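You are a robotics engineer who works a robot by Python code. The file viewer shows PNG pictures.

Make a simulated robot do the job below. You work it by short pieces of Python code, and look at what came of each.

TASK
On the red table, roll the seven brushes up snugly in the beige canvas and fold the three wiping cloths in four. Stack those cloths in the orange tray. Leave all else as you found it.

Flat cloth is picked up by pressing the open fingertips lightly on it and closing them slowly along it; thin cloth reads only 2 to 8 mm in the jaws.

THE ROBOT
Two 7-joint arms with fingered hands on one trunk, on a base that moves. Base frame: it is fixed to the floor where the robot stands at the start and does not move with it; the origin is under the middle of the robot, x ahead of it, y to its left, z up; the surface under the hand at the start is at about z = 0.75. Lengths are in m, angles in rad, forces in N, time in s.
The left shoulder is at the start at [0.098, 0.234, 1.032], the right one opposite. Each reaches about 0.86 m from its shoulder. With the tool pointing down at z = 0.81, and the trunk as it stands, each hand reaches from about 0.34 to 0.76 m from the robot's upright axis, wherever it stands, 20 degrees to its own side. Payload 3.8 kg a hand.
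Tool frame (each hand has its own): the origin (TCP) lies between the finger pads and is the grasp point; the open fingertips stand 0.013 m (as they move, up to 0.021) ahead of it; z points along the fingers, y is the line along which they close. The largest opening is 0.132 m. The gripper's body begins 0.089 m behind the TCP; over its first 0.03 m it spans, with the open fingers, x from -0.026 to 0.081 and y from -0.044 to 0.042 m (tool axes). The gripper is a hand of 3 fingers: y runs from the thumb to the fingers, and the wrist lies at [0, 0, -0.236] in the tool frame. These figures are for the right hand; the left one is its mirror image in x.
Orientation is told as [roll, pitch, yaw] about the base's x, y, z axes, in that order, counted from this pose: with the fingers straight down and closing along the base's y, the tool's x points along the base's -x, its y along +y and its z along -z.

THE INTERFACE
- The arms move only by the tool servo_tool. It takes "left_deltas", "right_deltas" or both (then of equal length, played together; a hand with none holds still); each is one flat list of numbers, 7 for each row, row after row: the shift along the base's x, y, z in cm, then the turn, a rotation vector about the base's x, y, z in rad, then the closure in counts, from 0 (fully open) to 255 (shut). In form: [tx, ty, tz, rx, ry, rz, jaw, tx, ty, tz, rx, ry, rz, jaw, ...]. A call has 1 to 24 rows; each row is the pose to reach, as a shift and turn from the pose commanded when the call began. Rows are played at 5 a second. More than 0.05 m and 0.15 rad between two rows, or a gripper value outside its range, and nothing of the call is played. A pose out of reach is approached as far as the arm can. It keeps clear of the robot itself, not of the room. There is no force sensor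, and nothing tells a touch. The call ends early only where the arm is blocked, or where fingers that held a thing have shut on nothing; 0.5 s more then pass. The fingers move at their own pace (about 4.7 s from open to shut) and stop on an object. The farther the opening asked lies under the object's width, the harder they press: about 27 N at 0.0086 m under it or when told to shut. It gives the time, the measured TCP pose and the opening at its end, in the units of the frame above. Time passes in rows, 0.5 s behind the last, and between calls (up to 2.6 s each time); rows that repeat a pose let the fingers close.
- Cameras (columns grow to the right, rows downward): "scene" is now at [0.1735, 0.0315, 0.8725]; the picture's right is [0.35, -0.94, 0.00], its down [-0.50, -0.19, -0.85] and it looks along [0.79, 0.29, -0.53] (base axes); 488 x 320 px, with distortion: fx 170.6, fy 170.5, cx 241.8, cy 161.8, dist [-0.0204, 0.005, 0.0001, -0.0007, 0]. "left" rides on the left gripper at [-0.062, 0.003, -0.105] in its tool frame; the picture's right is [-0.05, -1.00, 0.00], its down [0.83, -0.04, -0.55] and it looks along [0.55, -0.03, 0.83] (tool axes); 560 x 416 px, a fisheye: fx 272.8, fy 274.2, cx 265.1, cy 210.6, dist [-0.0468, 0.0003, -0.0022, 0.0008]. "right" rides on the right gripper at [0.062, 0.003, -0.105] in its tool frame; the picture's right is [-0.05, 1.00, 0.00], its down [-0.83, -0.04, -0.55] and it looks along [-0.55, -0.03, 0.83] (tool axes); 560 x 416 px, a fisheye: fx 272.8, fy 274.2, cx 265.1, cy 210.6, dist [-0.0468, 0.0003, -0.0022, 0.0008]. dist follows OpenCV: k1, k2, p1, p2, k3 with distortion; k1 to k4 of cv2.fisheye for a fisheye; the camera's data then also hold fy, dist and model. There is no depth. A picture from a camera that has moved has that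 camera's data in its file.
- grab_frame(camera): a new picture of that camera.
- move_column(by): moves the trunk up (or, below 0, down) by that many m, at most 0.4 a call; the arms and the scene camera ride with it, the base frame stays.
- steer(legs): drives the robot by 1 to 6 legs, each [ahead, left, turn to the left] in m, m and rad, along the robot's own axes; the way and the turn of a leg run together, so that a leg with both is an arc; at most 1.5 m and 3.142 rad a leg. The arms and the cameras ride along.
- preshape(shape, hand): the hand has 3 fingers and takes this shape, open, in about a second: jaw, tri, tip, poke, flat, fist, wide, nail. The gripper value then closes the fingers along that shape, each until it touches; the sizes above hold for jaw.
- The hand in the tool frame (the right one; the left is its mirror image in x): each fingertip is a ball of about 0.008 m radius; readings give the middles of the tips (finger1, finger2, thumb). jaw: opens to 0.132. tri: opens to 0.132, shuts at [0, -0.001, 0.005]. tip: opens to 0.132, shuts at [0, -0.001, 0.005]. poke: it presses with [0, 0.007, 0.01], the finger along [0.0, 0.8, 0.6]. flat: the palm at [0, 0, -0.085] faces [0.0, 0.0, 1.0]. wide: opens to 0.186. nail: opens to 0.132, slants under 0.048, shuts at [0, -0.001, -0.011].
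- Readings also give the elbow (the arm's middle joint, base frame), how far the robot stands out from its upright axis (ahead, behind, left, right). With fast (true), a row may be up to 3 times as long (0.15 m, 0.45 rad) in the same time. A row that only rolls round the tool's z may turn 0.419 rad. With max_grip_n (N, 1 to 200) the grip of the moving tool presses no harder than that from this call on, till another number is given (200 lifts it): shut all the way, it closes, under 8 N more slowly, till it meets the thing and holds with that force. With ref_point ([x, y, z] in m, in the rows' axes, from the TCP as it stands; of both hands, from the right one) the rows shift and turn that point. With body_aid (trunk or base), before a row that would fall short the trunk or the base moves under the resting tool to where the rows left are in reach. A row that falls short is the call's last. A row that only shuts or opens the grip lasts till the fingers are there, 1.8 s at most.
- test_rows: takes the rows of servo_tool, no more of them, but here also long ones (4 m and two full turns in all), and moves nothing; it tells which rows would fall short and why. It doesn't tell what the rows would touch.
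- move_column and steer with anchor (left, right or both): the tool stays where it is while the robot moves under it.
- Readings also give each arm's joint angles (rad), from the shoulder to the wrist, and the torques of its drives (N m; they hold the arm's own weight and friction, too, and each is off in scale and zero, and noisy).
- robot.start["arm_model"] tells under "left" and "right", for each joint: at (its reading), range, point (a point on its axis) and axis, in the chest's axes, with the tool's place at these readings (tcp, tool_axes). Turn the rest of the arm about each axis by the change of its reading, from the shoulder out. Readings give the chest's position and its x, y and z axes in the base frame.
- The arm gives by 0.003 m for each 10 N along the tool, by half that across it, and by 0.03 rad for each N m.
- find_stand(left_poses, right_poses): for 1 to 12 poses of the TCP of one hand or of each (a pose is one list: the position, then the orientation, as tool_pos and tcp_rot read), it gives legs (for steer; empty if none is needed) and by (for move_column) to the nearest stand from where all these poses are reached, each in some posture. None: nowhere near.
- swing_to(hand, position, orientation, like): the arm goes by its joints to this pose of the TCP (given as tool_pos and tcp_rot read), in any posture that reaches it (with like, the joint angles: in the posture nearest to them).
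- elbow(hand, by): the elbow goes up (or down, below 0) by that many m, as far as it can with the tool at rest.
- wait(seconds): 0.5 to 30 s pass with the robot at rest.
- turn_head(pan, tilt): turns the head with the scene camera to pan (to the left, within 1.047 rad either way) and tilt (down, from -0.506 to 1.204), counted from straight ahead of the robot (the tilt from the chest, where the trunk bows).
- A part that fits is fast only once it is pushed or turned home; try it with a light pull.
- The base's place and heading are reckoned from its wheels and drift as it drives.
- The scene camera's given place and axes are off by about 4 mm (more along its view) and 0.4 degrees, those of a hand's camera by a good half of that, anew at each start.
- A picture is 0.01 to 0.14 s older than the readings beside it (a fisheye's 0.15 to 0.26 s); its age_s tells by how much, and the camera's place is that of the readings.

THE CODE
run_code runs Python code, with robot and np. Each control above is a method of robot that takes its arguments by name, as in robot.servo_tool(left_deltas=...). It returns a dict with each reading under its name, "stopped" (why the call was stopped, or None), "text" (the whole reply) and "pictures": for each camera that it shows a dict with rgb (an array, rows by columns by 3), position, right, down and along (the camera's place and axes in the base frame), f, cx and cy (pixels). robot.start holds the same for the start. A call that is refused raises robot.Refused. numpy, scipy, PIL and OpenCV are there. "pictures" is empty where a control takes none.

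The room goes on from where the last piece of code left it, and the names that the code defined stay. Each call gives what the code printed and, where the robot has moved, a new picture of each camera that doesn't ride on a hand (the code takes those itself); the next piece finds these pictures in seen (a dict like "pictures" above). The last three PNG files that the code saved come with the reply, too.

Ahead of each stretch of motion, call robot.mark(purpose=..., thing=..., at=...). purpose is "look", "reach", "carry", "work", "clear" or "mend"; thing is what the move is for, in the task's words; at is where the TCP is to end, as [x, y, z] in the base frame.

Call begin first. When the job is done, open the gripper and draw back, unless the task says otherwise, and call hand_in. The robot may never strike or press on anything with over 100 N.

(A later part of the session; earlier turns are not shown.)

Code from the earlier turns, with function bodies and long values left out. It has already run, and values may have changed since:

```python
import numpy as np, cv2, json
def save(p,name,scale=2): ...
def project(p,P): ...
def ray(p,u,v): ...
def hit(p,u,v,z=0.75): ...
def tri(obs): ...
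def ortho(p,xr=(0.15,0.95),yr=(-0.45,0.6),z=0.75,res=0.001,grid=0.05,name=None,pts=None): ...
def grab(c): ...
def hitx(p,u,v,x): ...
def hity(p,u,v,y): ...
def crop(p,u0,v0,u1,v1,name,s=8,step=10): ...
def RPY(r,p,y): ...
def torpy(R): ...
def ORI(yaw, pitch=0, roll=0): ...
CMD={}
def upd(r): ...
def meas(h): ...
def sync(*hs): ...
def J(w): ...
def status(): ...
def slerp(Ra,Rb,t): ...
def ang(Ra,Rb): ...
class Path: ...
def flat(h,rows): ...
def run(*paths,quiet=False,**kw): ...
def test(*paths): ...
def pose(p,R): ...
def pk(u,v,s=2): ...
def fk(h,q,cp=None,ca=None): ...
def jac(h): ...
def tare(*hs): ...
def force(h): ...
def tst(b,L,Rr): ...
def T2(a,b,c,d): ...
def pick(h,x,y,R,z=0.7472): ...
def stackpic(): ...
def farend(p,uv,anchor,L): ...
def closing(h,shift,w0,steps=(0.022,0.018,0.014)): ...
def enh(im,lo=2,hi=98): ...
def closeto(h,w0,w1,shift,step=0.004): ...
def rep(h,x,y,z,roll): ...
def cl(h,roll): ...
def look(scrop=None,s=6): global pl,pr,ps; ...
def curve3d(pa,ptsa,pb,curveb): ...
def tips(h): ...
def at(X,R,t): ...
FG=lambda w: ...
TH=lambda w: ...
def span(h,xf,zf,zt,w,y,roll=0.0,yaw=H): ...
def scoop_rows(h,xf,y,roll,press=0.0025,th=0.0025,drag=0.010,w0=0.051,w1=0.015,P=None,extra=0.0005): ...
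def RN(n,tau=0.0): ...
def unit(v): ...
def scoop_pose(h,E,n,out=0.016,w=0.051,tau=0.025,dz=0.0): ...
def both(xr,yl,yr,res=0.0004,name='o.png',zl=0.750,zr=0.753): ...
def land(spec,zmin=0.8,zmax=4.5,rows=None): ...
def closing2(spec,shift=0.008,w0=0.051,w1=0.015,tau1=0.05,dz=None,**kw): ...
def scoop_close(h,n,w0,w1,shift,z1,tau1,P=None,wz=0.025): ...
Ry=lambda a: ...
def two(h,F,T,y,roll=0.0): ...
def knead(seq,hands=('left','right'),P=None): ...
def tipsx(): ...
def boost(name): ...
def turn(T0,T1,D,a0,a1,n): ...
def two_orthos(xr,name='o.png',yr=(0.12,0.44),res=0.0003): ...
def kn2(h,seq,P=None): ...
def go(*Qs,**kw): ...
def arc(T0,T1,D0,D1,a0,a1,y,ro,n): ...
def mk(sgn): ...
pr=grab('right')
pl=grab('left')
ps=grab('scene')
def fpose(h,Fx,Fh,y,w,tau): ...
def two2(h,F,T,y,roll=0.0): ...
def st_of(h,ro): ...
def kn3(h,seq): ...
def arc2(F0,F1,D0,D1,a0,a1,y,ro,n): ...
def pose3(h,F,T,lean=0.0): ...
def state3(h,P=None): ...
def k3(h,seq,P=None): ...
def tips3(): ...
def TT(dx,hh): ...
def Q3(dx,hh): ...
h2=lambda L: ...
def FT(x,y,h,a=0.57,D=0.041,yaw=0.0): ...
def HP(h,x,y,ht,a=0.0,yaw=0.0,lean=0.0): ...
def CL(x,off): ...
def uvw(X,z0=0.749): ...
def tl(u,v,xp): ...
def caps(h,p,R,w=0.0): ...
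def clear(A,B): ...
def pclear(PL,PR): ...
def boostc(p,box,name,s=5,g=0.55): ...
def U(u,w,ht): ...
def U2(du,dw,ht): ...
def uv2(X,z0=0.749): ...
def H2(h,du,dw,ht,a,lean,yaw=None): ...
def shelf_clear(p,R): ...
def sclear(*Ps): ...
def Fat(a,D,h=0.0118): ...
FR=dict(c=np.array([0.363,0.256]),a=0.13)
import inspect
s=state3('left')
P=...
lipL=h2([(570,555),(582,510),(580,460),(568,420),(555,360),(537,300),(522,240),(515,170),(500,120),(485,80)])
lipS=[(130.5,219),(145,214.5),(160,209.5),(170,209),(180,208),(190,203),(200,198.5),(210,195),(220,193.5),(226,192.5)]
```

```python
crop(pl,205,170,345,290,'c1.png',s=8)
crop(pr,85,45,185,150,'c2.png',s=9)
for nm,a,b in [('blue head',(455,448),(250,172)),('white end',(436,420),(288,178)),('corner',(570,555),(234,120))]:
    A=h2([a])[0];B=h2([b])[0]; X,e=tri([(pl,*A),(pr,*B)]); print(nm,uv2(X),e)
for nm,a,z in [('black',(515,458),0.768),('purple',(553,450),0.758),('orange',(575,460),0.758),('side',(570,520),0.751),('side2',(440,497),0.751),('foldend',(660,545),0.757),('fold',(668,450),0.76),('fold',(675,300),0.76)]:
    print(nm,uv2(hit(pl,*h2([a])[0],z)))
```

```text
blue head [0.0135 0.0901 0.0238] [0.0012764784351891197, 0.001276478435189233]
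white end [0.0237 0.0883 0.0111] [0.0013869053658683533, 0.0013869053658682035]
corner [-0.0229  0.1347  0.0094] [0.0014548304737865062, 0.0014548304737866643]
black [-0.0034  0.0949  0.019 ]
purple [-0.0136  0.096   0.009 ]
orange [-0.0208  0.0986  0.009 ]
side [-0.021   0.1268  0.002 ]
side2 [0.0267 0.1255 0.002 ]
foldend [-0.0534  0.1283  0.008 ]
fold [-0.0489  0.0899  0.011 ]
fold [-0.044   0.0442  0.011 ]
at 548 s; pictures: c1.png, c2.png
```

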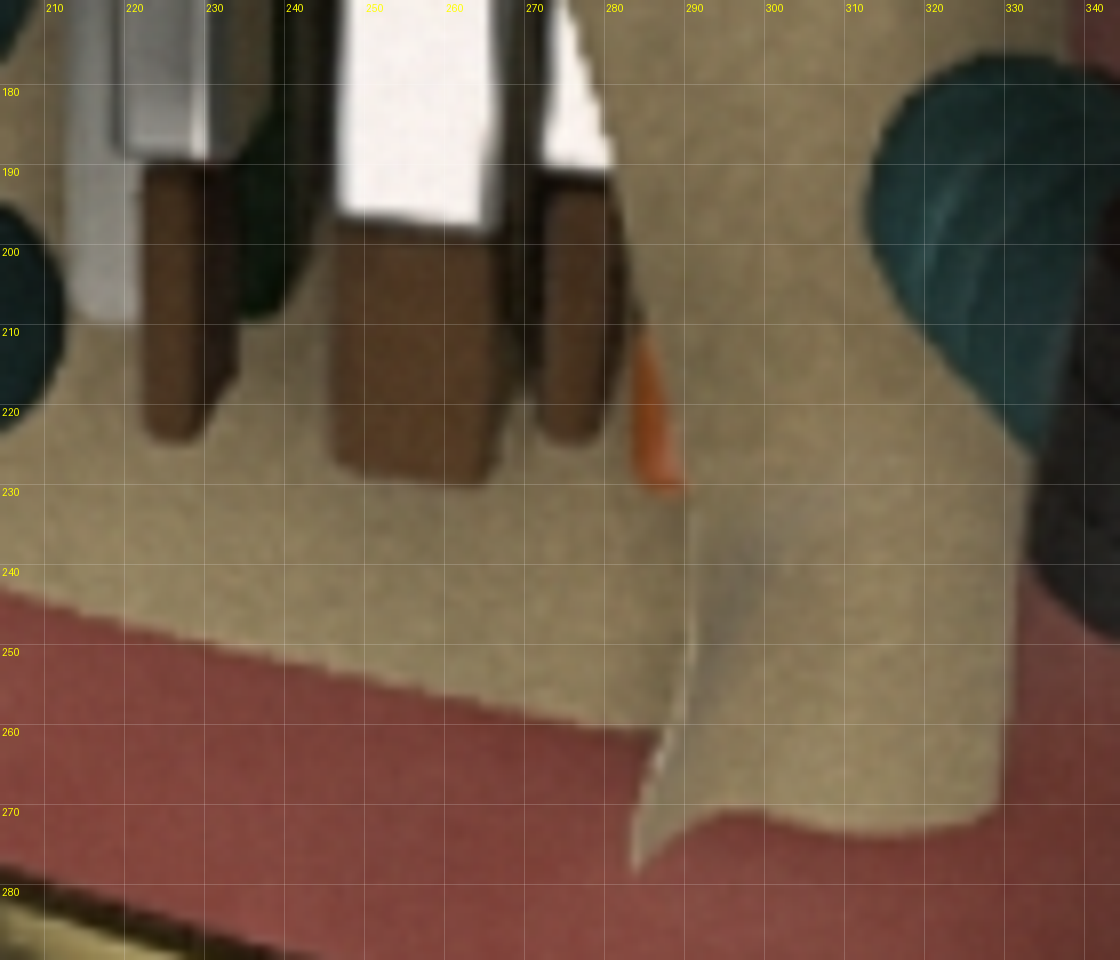

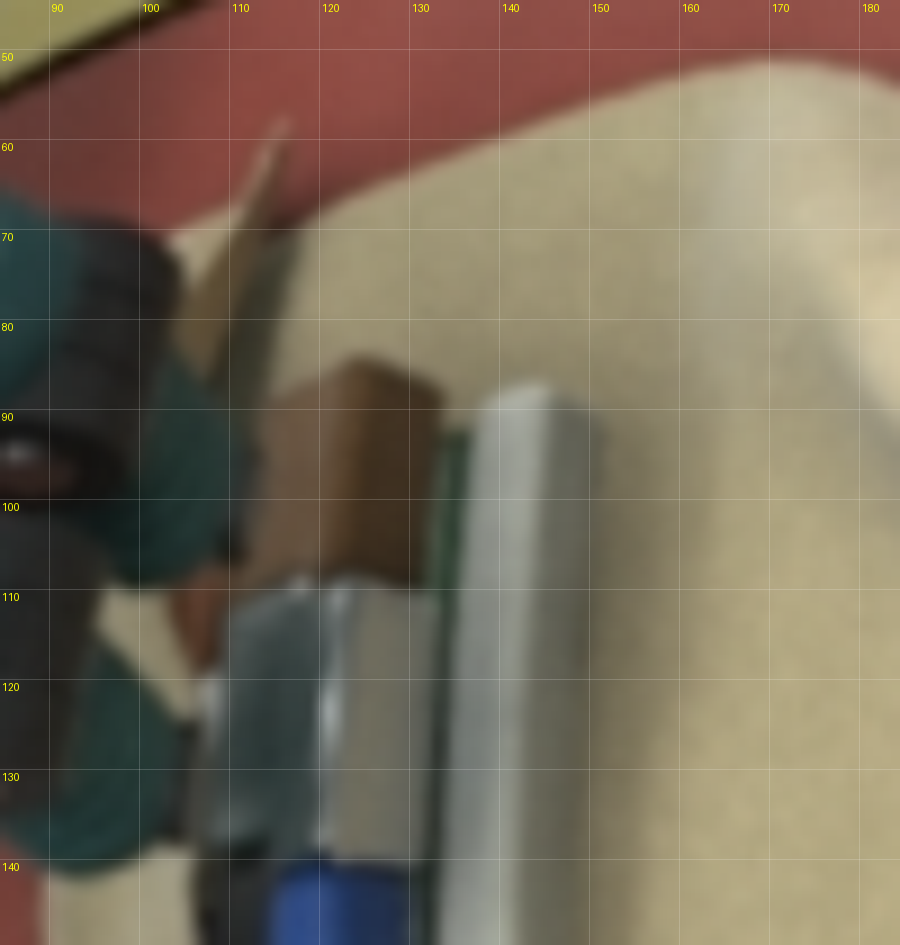

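```python
P=k3('left',[(U2(0.012,0.095,0.047),U2(-0.044,0.092,0.044),-0.06,2),(U2(0.004,0.125,0.036),U2(-0.045,0.116,0.038),0.0,2),(U2(-0.002,0.1245,0.0125),U2(-0.045,0.1175,0.017),0.0,3)])
print(sclear(P),pclear(P,Path('right')), 'every row' in test(P)['text'])
robot.mark(purpose='reach',thing='inner edge of the beige canvas',at=[float(v) for v in P.p])
run(P,quiet=True); tips3(); look((100,160,270,245),s=7)
```

```text
every row is in reach
left fingertips at the last pose, as now bent (base frame): [[0.359, 0.369, 0.759], [0.352, 0.392, 0.759], [0.295, 0.363, 0.764]]
0.2048 (0.0928, 4, 7) True
left F [0.3452 0.3781 0.0124] dh -0.0007 T [0.3071 0.3667 0.0174] w 0.0263 errz -0.1
right F [0.4975 0.2763 0.0342] dh 0.0119 T [0.4888 0.274  0.0391] w 0.0 errz -1.2
at 550 s; pictures: scene, r.png, l.png, a.png
```

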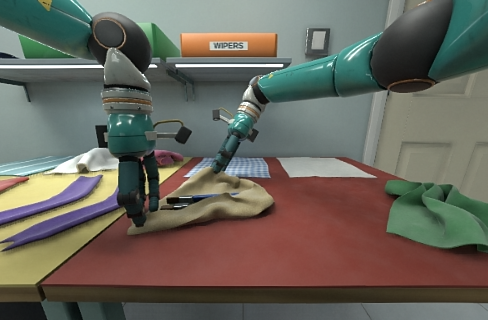

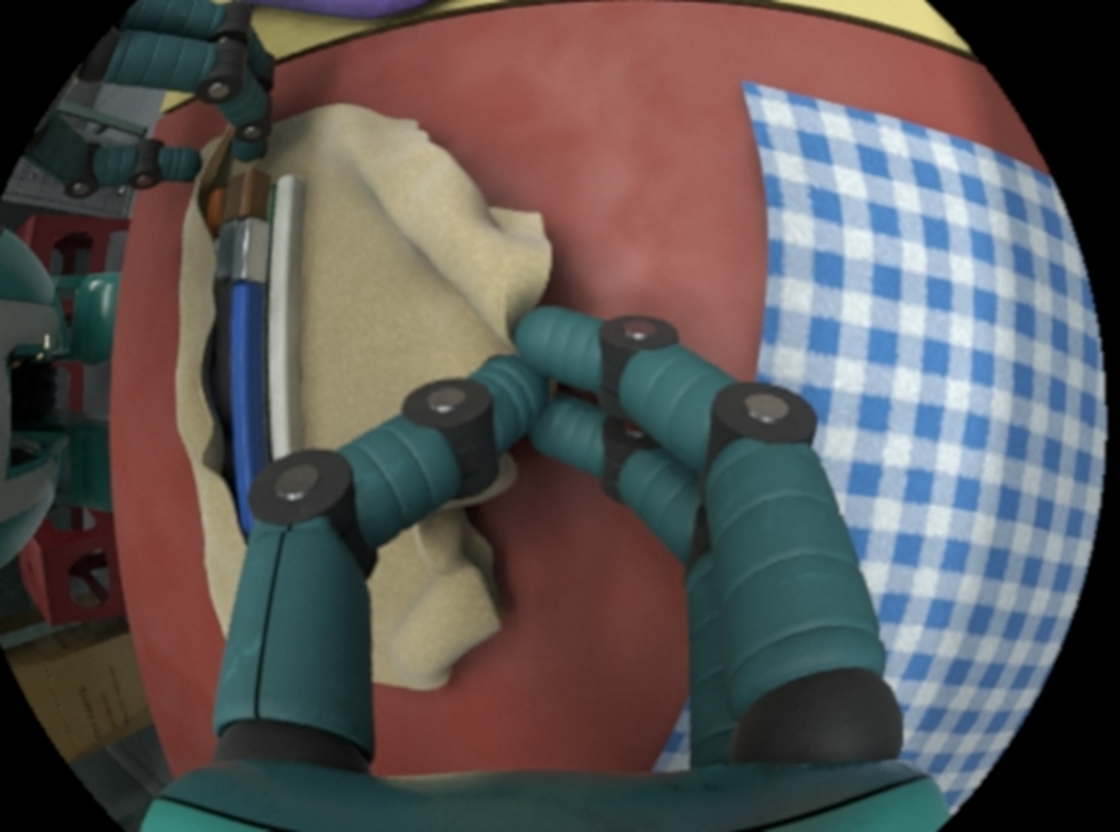

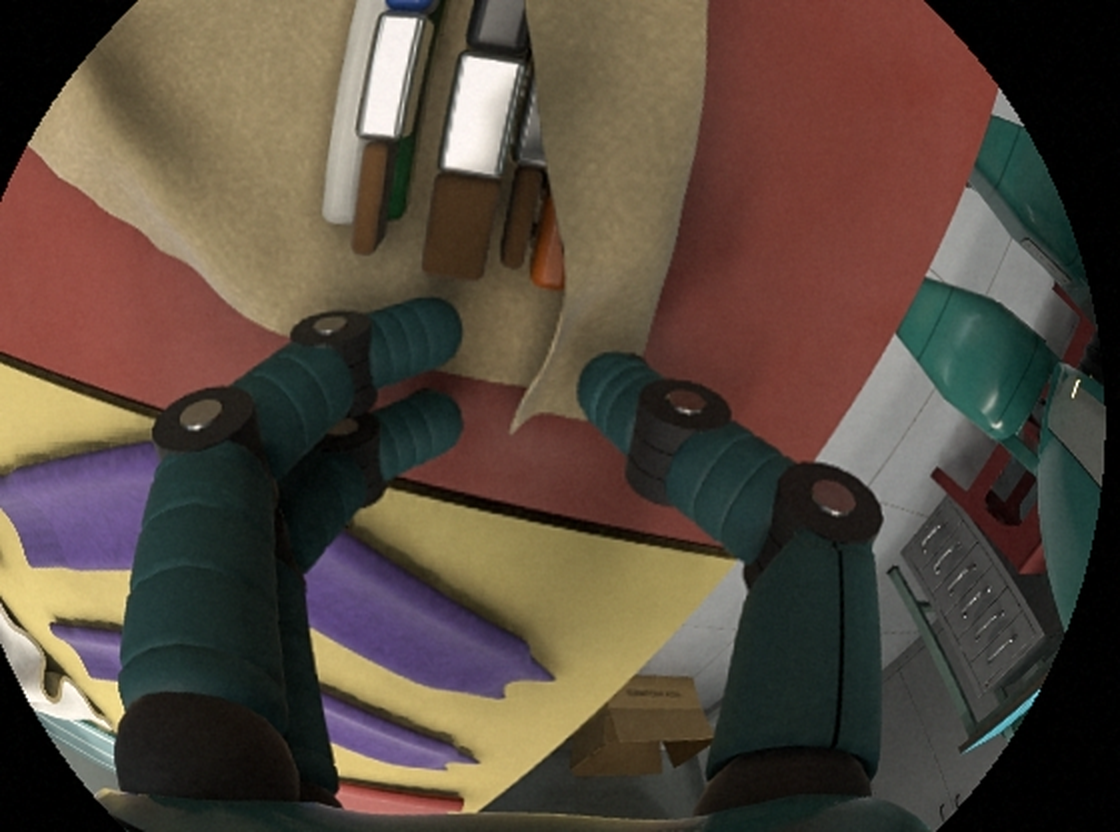

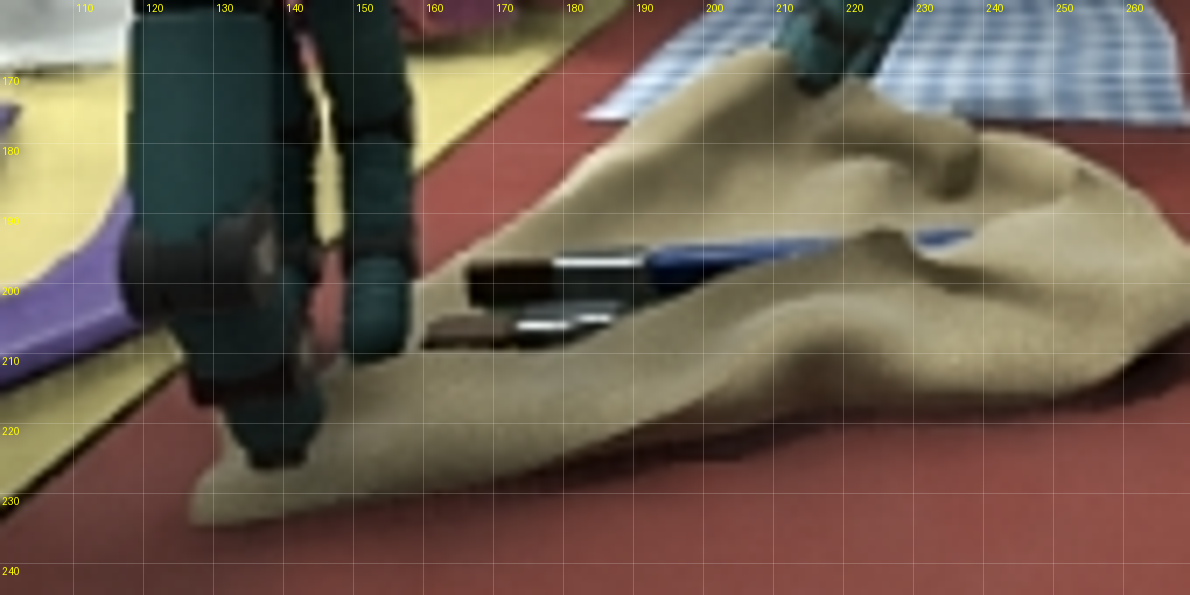

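```python
P=k3('left',[(U2(-0.006,0.1225,0.0108),U2(-0.043,0.116,0.0125),0.0,2),(U2(-0.015,0.1215,0.0105),U2(-0.042,0.1165,0.0120),0.0,3),(U2(-0.0235,0.1205,0.0105),U2(-0.0405,0.1175,0.0120),0.0,3)])
P.hold(2,255)
robot.mark(purpose='reach',thing='inner edge of the beige canvas',at=[float(v) for v in P.p])
run(P,quiet=True,max_grip_n=20); tips3(); look((100,160,270,245),s=7)
```

```text
left F [0.3214 0.3711 0.0128] dh 0.0001 T [0.3134 0.368  0.0145] w 0.0031 errz -0.5
right F [0.4975 0.2764 0.0341] dh 0.0119 T [0.4888 0.2741 0.039 ] w 0.0 errz -1.3
at 552 s; pictures: scene, r.png, l.png, a.png
```

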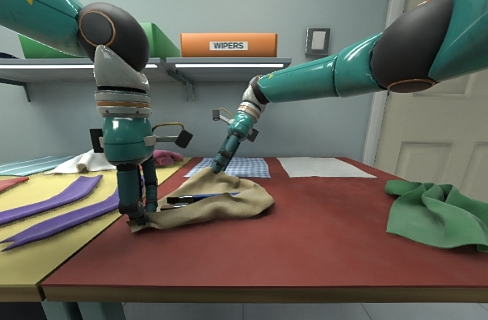

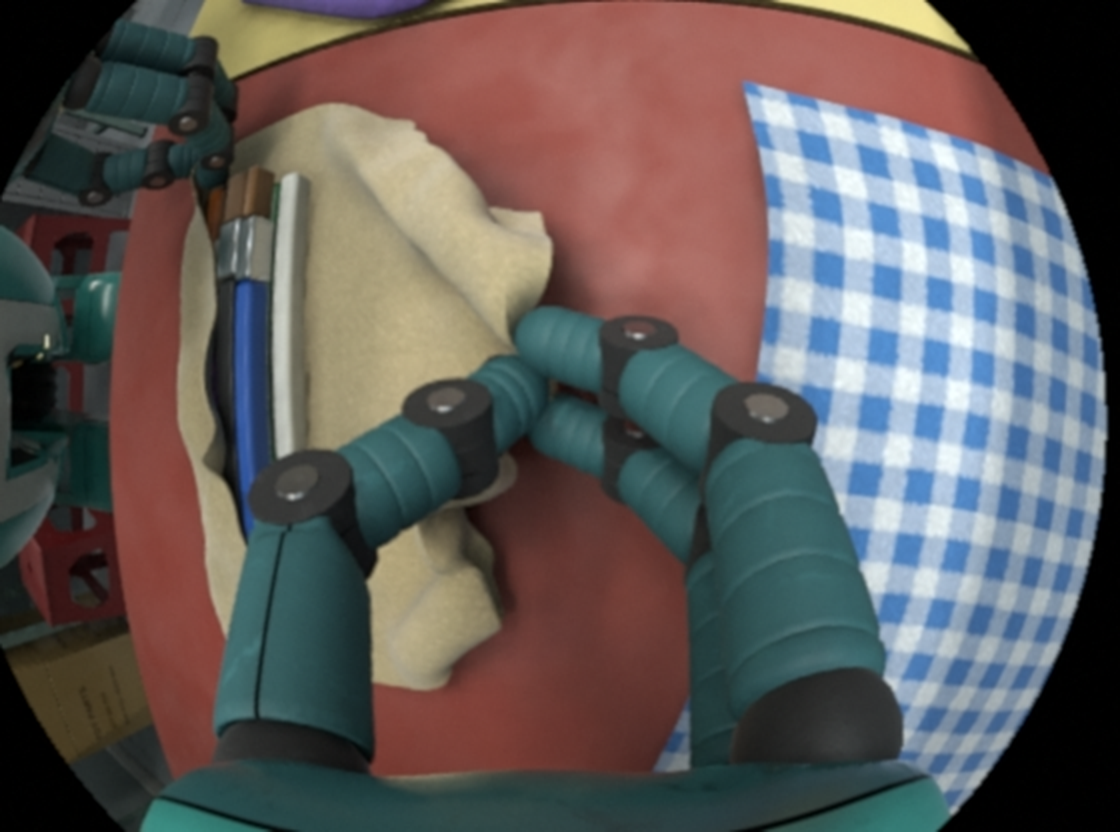

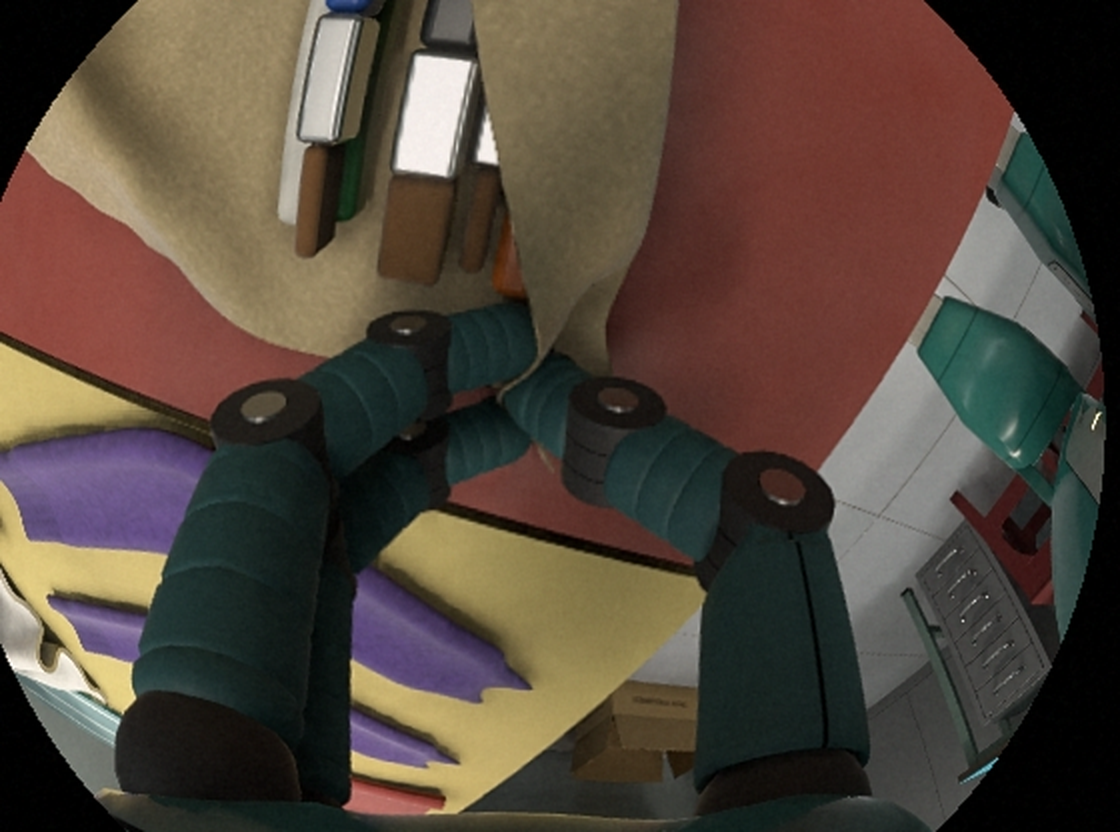

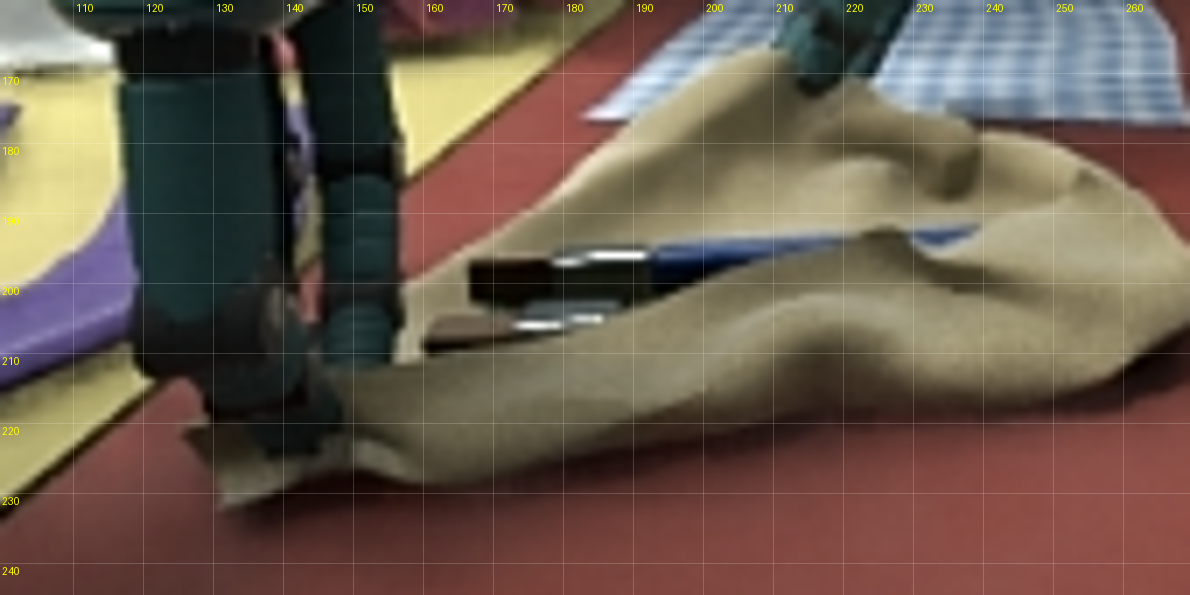

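```python
sr=state3('right'); print(sr, uv2((sr[0:3]+sr[3:6])/2,0))
def shut(P,pose,n=1): P.to(pose[0],pose[1],255,n=n); return P
PL=Path('left')
for q in [(-0.030,0.119,0.022,0.12),(-0.023,0.119,0.031,0.18),(-0.013,0.119,0.036,0.24),(-0.003,0.118,0.037,0.30),(0.006,0.118,0.036,0.35)]:
    shut(PL,H2('left',q[0],q[1],q[2],q[3],0.0,0.27),2)
PR=Path('right')
for i,th in enumerate(np.linspace(0.305,0.80,11)[1:]):
    f=(i+1)/10
    shut(PR,H2('right',0.027+0.112*np.cos(th),0.002,0.002+0.112*np.sin(th),0.36-0.26*f,sr[6]-0.03*f,0.2-0.07*f))
print(sclear(PL),sclear(PR),pclear(PL,PR)); print(test(PL,PR)['text'][:300])
```

```text
[0.50023627 0.27915431 0.03398938 0.48458726 0.27597575 0.04001062
 0.57214528] [0.1311 0.0046 0.037 ]
0.1295 0.0166 (0.0512, 11, 7)
every row is in reach
left fingertips at the last pose, as now bent (base frame): [[0.362, 0.362, 0.783], [0.357, 0.386, 0.783], [0.352, 0.372, 0.787]]
right fingertips at the last pose, as now bent (base frame): [[0.472, 0.28, 0.839], [0.474, 0.26, 0.825], [0.463, 0.268, 0.834]]
every row is in reach
left fingertips at the last pose, as now bent (base frame): [[0.362, 0.362, 0.783], [0.357, 0.386, 0.783], [0.352, 0.372, 0.787]]
right fingertips at the last pose, as now bent (base frame): [[0.472, 0.28, 0.839], [0.474, 0.26, 0.825], [0.463, 0.268, 0.834]]
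at 552 s; pictures: scene
```

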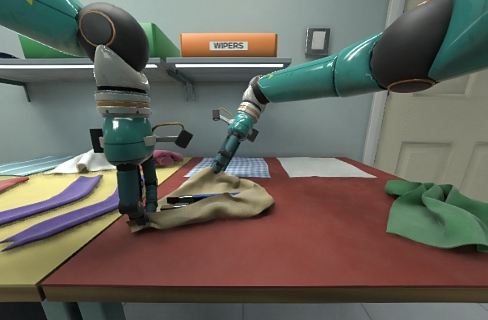

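```python
PR=Path('right')
for i,th in enumerate(np.linspace(0.325,0.80,11)[1:]):
    f=(i+1)/10
    shut(PR,H2('right',0.027+0.110*np.cos(th),0.004,0.002+0.110*np.sin(th),0.36-0.26*f,sr[6]-0.03*f,0.2-0.07*f))
print(sclear(PR))
robot.mark(purpose='work',thing='beige canvas round the brushes',at=[float(v) for v in PL.p])
run(PL,PR,quiet=True); tips3(); look((110,130,280,245),s=7)
```

```text
0.0178
left F [0.3594 0.3746 0.0363] dh 0.0005 T [0.352  0.3719 0.0402] w 0.002 errz -0.4
right F [0.4708 0.2726 0.08  ] dh 0.0125 T [0.4609 0.2708 0.0824] w 0.0 errz -0.8
at 554 s; pictures: scene, r.png, l.png, a.png
```

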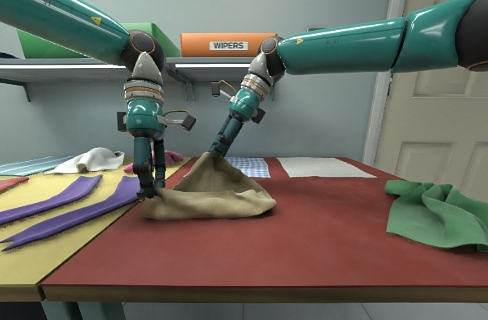

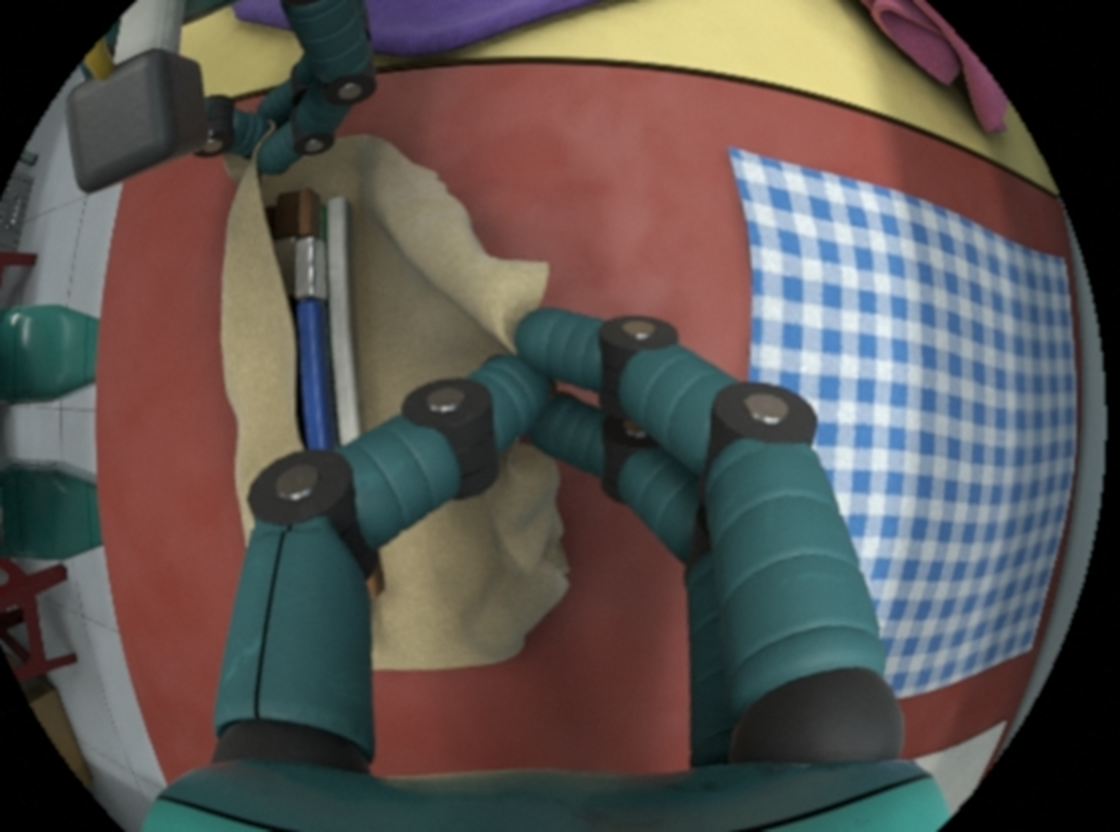

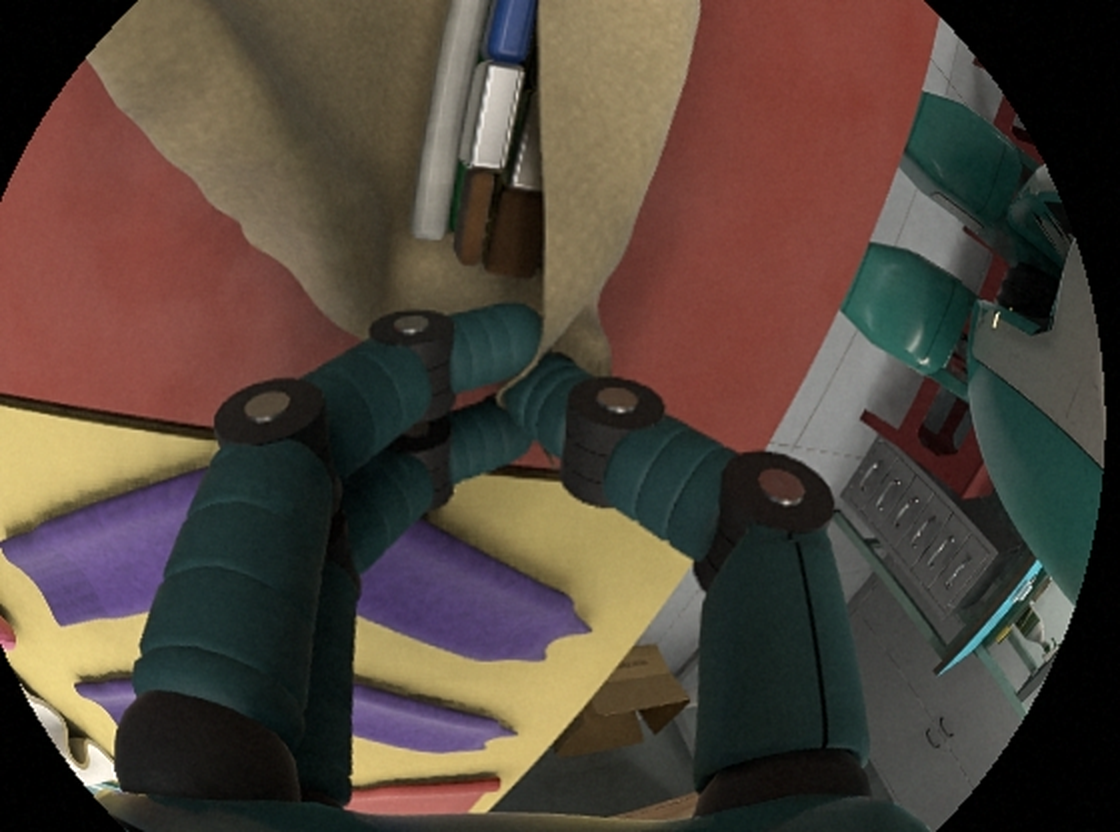

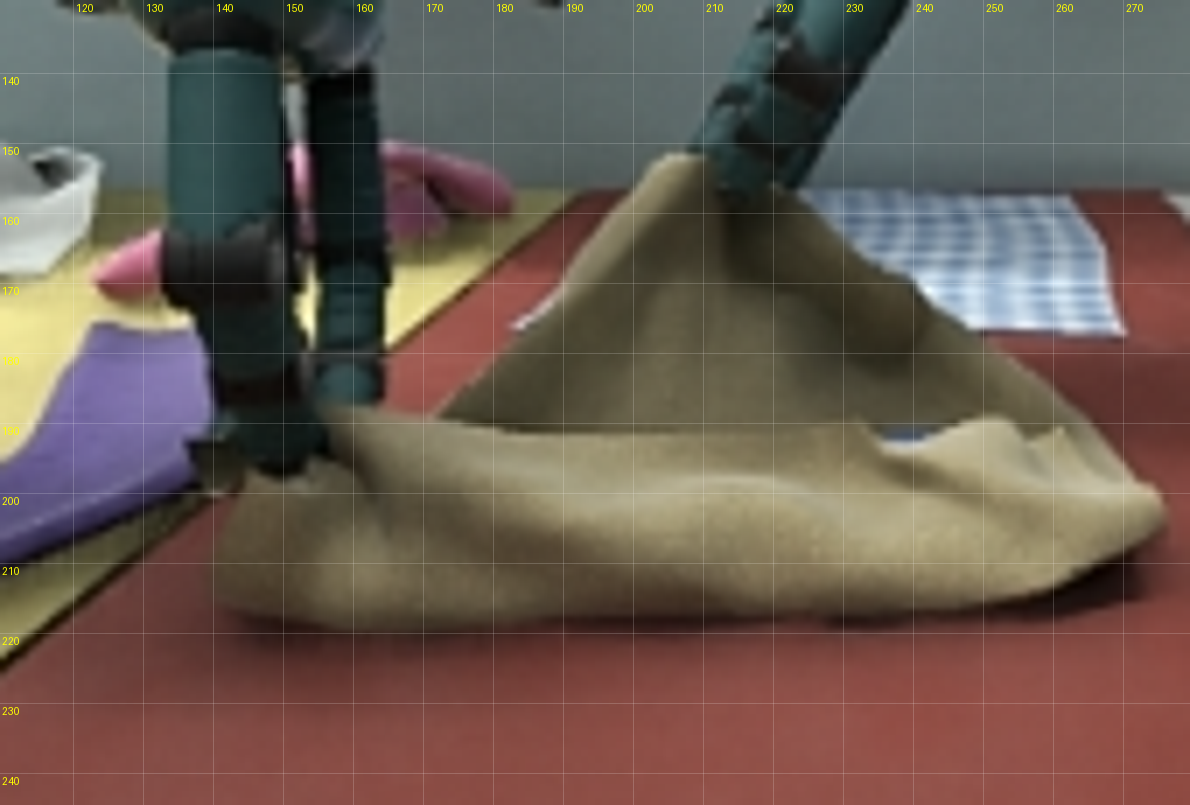

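```python
PR=Path('right')
for i,th in enumerate(np.linspace(0.80,1.50,9)[1:]):
    f=(i+1)/8
    shut(PR,H2('right',0.027+0.003*f+(0.110+0.001*f)*np.cos(th),0.004,0.002+(0.110+0.001*f)*np.sin(th),0.10-0.15*f,0.54-0.04*f,0.13))
print(sclear(PR),pclear(Path('left').hold(1),PR)); r=test(PR)
if 'every row' in r['text'] and sclear(PR)>0.004 and pclear(Path('left').hold(1),PR)[0]>0.008:
    robot.mark(purpose='work',thing='beige canvas round the brushes',at=[float(v) for v in PR.p])
    run(PR,quiet=True); tips3(); look((110,115,280,235),s=7)
```

```text
0.0702 (0.0186, 11, 0)
every row is in reach
right fingertips at the last pose, as now bent (base frame): [[0.404, 0.274, 0.869], [0.408, 0.254, 0.857], [0.396, 0.262, 0.864]]
left F [0.3594 0.3747 0.0362] dh 0.0005 T [0.352  0.372  0.0401] w 0.002 errz -0.5
right F [0.4054 0.2637 0.1122] dh 0.0117 T [0.3954 0.262  0.1131] w 0.0 errz -1.2
at 557 s; pictures: scene, r.png, l.png, a.png
```

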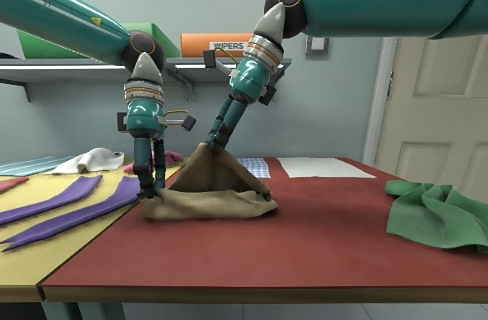

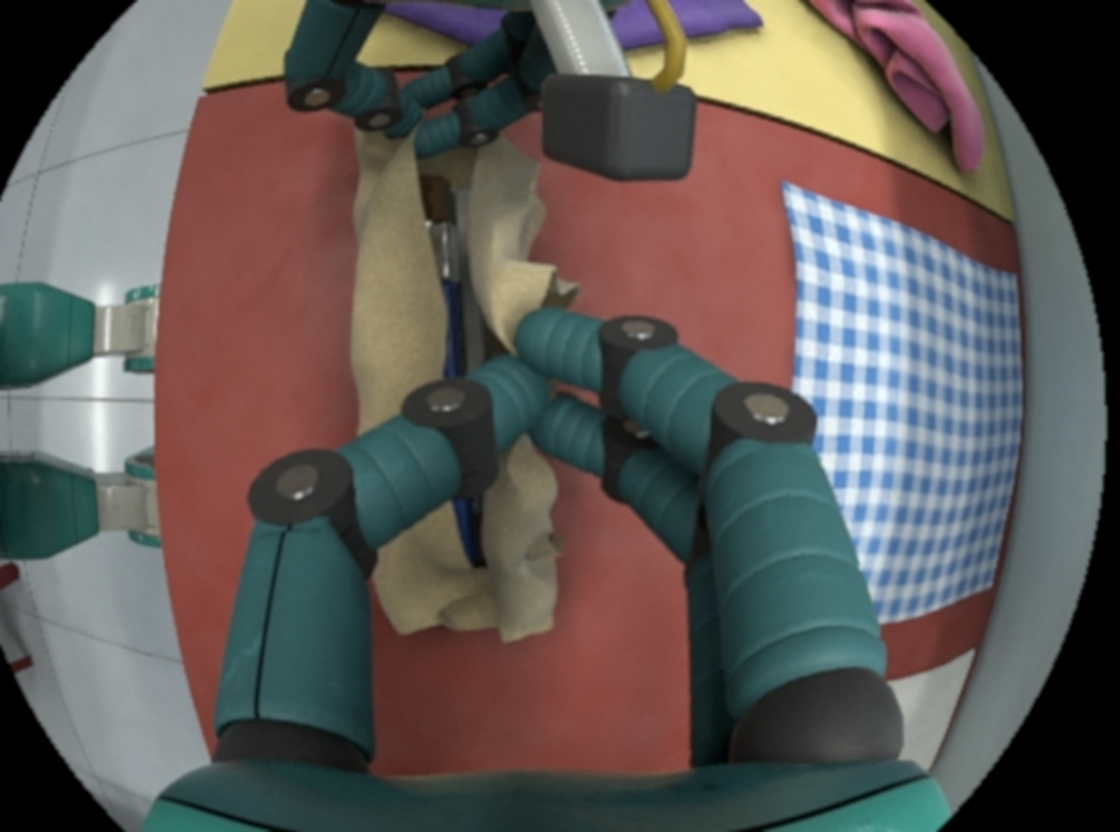

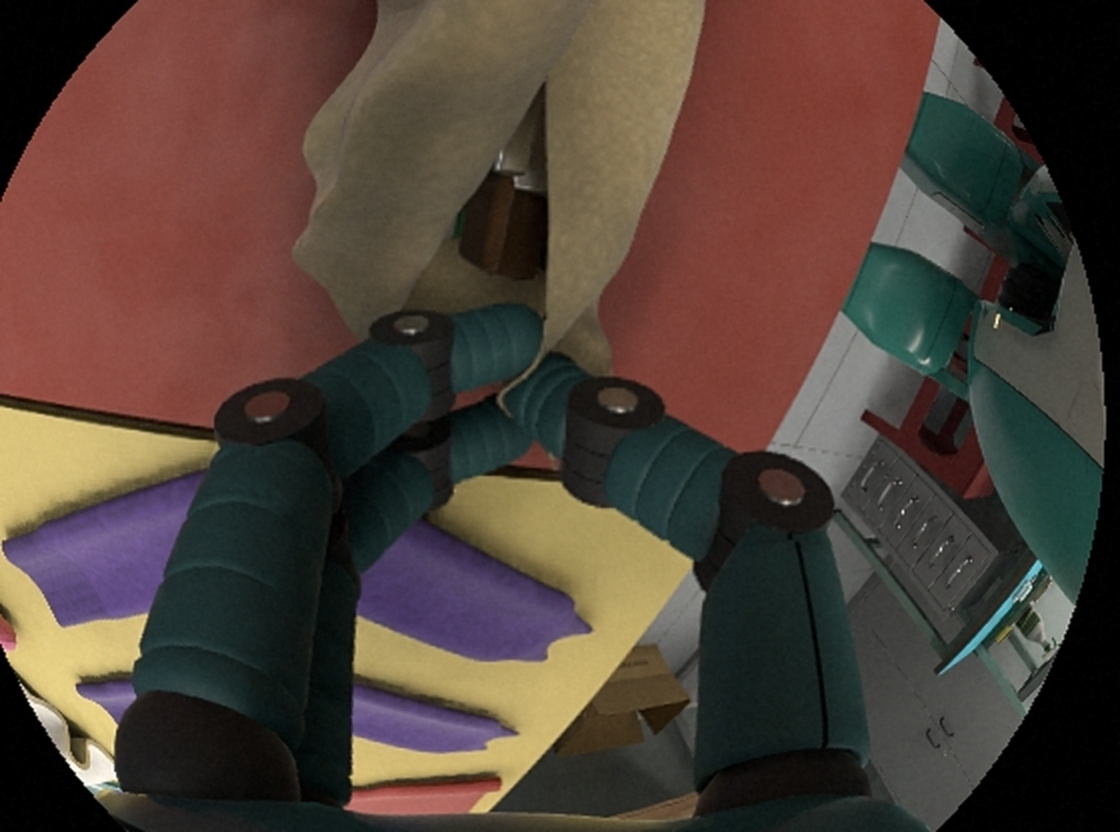

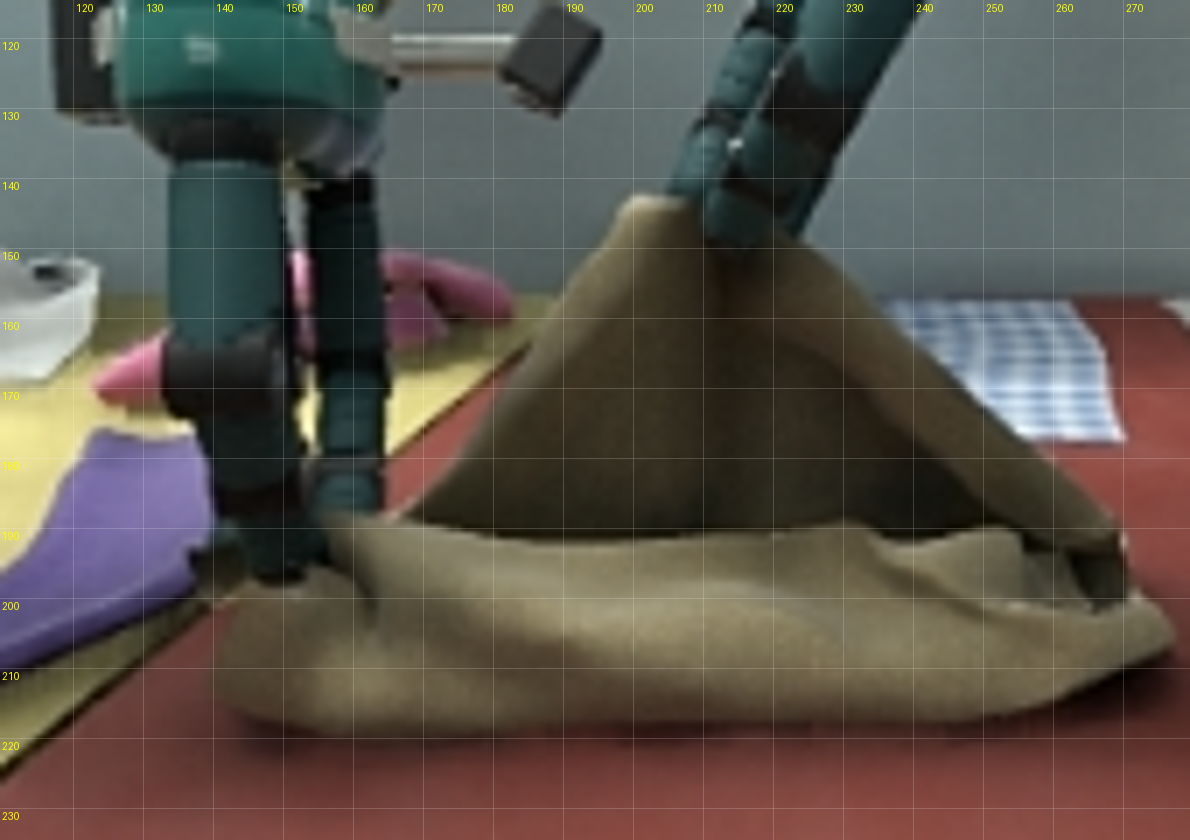

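```python
for nm,p,pts,z in [('rearR',pr,[(355,140),(353,210),(352,300),(355,390),(378,600)],0.765),('lipR',pr,[(417,170),(428,240),(443,310),(445,370),(448,510),(465,560)],0.781),('rearL',pl,[(610,360),(620,270),(660,190),(690,90)],0.765),('lipL',pl,[(547,300),(547,200),(546,100)],0.783),('heads',pl,[(465,262),(500,275),(535,278)],0.772),('frontR',pr,[(540,170),(545,220),(578,288),(555,480),(558,550),(553,625)],0.765)]:
    print(nm,[tuple(uv2(hit(p,*q,z))[:2].round(3)) for q in h2(pts)])
crop(pr,165,50,305,200,'c1.png',s=7)
crop(pr,165,190,305,330,'c2.png',s=7)
```

```text
rearR [(np.float64(-0.021), np.float64(0.115)), (np.float64(-0.022), np.float64(0.081)), (np.float64(-0.024), np.float64(0.041)), (np.float64(-0.025), np.float64(0.003)), (np.float64(-0.028), np.float64(-0.089))]
lipR [(np.float64(0.008), np.float64(0.089)), (np.float64(0.011), np.float64(0.058)), (np.float64(0.015), np.float64(0.03)), (np.float64(0.014), np.float64(0.007)), (np.float64(0.01), np.float64(-0.047)), (np.float64(0.014), np.float64(-0.068))]
rearL [(np.float64(-0.022), np.float64(0.119)), (np.float64(-0.017), np.float64(0.093)), (np.float64(-0.023), np.float64(0.07)), (np.float64(-0.025), np.float64(0.041))]
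lipL [(np.float64(0.007), np.float64(0.097)), (np.float64(0.012), np.float64(0.075)), (np.float64(0.016), np.float64(0.055))]
heads [(np.float64(0.024), np.float64(0.093)), (np.float64(0.016), np.float64(0.096)), (np.float64(0.007), np.float64(0.095))]
frontR [(np.float64(0.06), np.float64(0.091)), (np.float64(0.06), np.float64(0.068)), (np.float64(0.071), np.float64(0.037)), (np.float64(0.055), np.float64(-0.042)), (np.float64(0.054), np.float64(-0.073)), (np.float64(0.049), np.float64(-0.109))]
at 557 s; pictures: c1.png, c2.png
```

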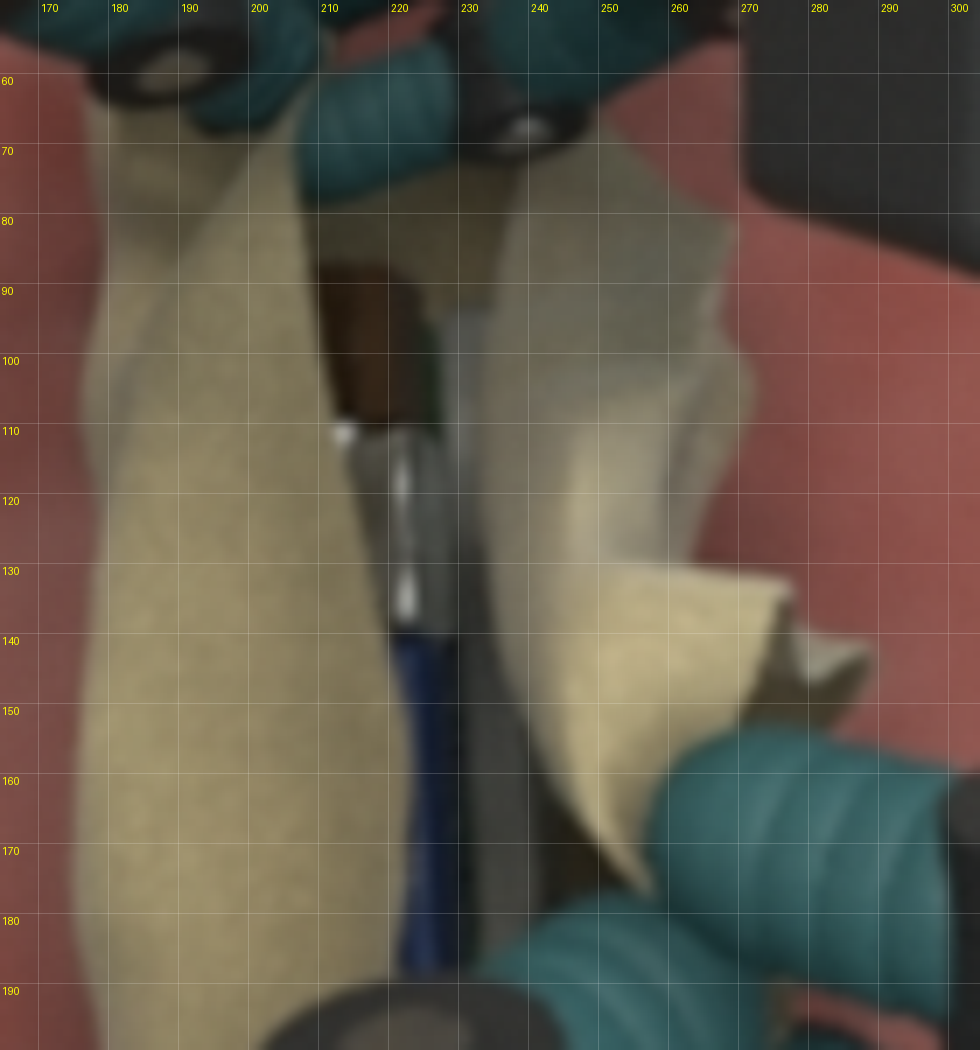

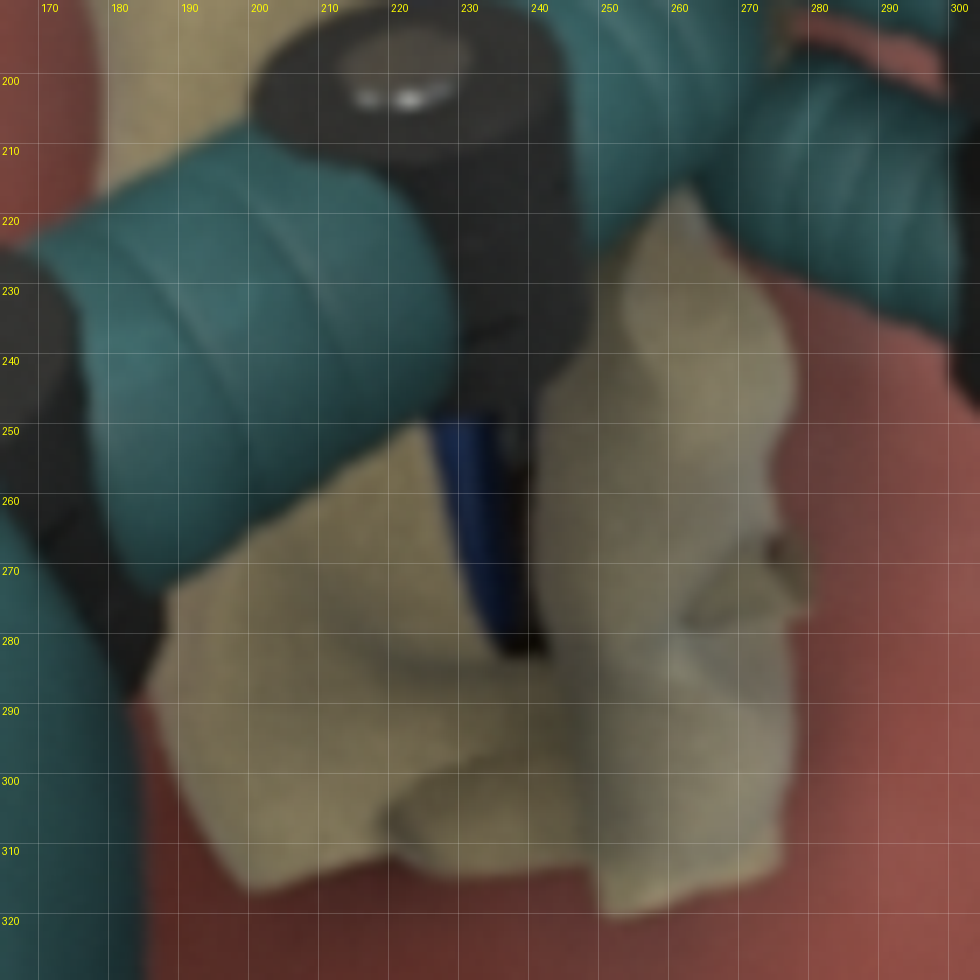

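```python
PR=Path('right')
ths=np.linspace(1.45,3.05,13)[1:]
for i,th in enumerate(ths):
    f=(i+1)/len(ths)
    shut(PR,H2('right',0.028+0.086*np.cos(th),0.004,0.028+0.086*np.sin(th),-0.05-0.30*f,0.50+0.06*np.sin(np.pi*f),0.13))
shut(PR,H2('right',-0.0575,0.004,0.026,-0.38,0.5,0.13),2)
L0=Path('left').hold(1)
print(sclear(PR),pclear(L0,PR)); r=test(PR)
print([clear(caps('left',*CMD['left'][:2]),caps('right',q[0],q[1]))  for q in PR.rows])
```

```text
0.169 (0.019, 11, 0)
every row is in reach
right fingertips at the last pose, as now bent (base frame): [[0.306, 0.261, 0.784], [0.315, 0.242, 0.772], [0.301, 0.249, 0.776]]
[(0.019, 11, 0), (0.0223, 11, 0), (0.0272, 11, 1), (0.0335, 11, 1), (0.0411, 11, 0), (0.0492, 11, 1), (0.0572, 11, 1), (0.0648, 11, 1), (0.0719, 11, 2), (0.0784, 11, 1), (0.0849, 11, 2), (0.0895, 7, 0), (0.0901, 6, 0), (0.0909, 7, 0)]
at 557 s; pictures: scene
```

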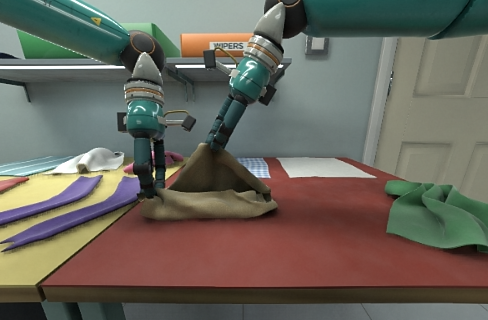

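```python
robot.mark(purpose='work',thing='beige canvas round the brushes',at=[float(v) for v in PR.p])
run(PR,quiet=True); tips3(); look((110,140,280,245),s=7)
```

```text
left F [0.3594 0.3747 0.0362] dh 0.0005 T [0.3519 0.372  0.0401] w 0.002 errz -0.5
right F [0.3107 0.2512 0.0275] dh 0.0114 T [0.3009 0.2495 0.0251] w 0.0 errz -1.0
at 560 s; pictures: scene, r.png, l.png, a.png
```

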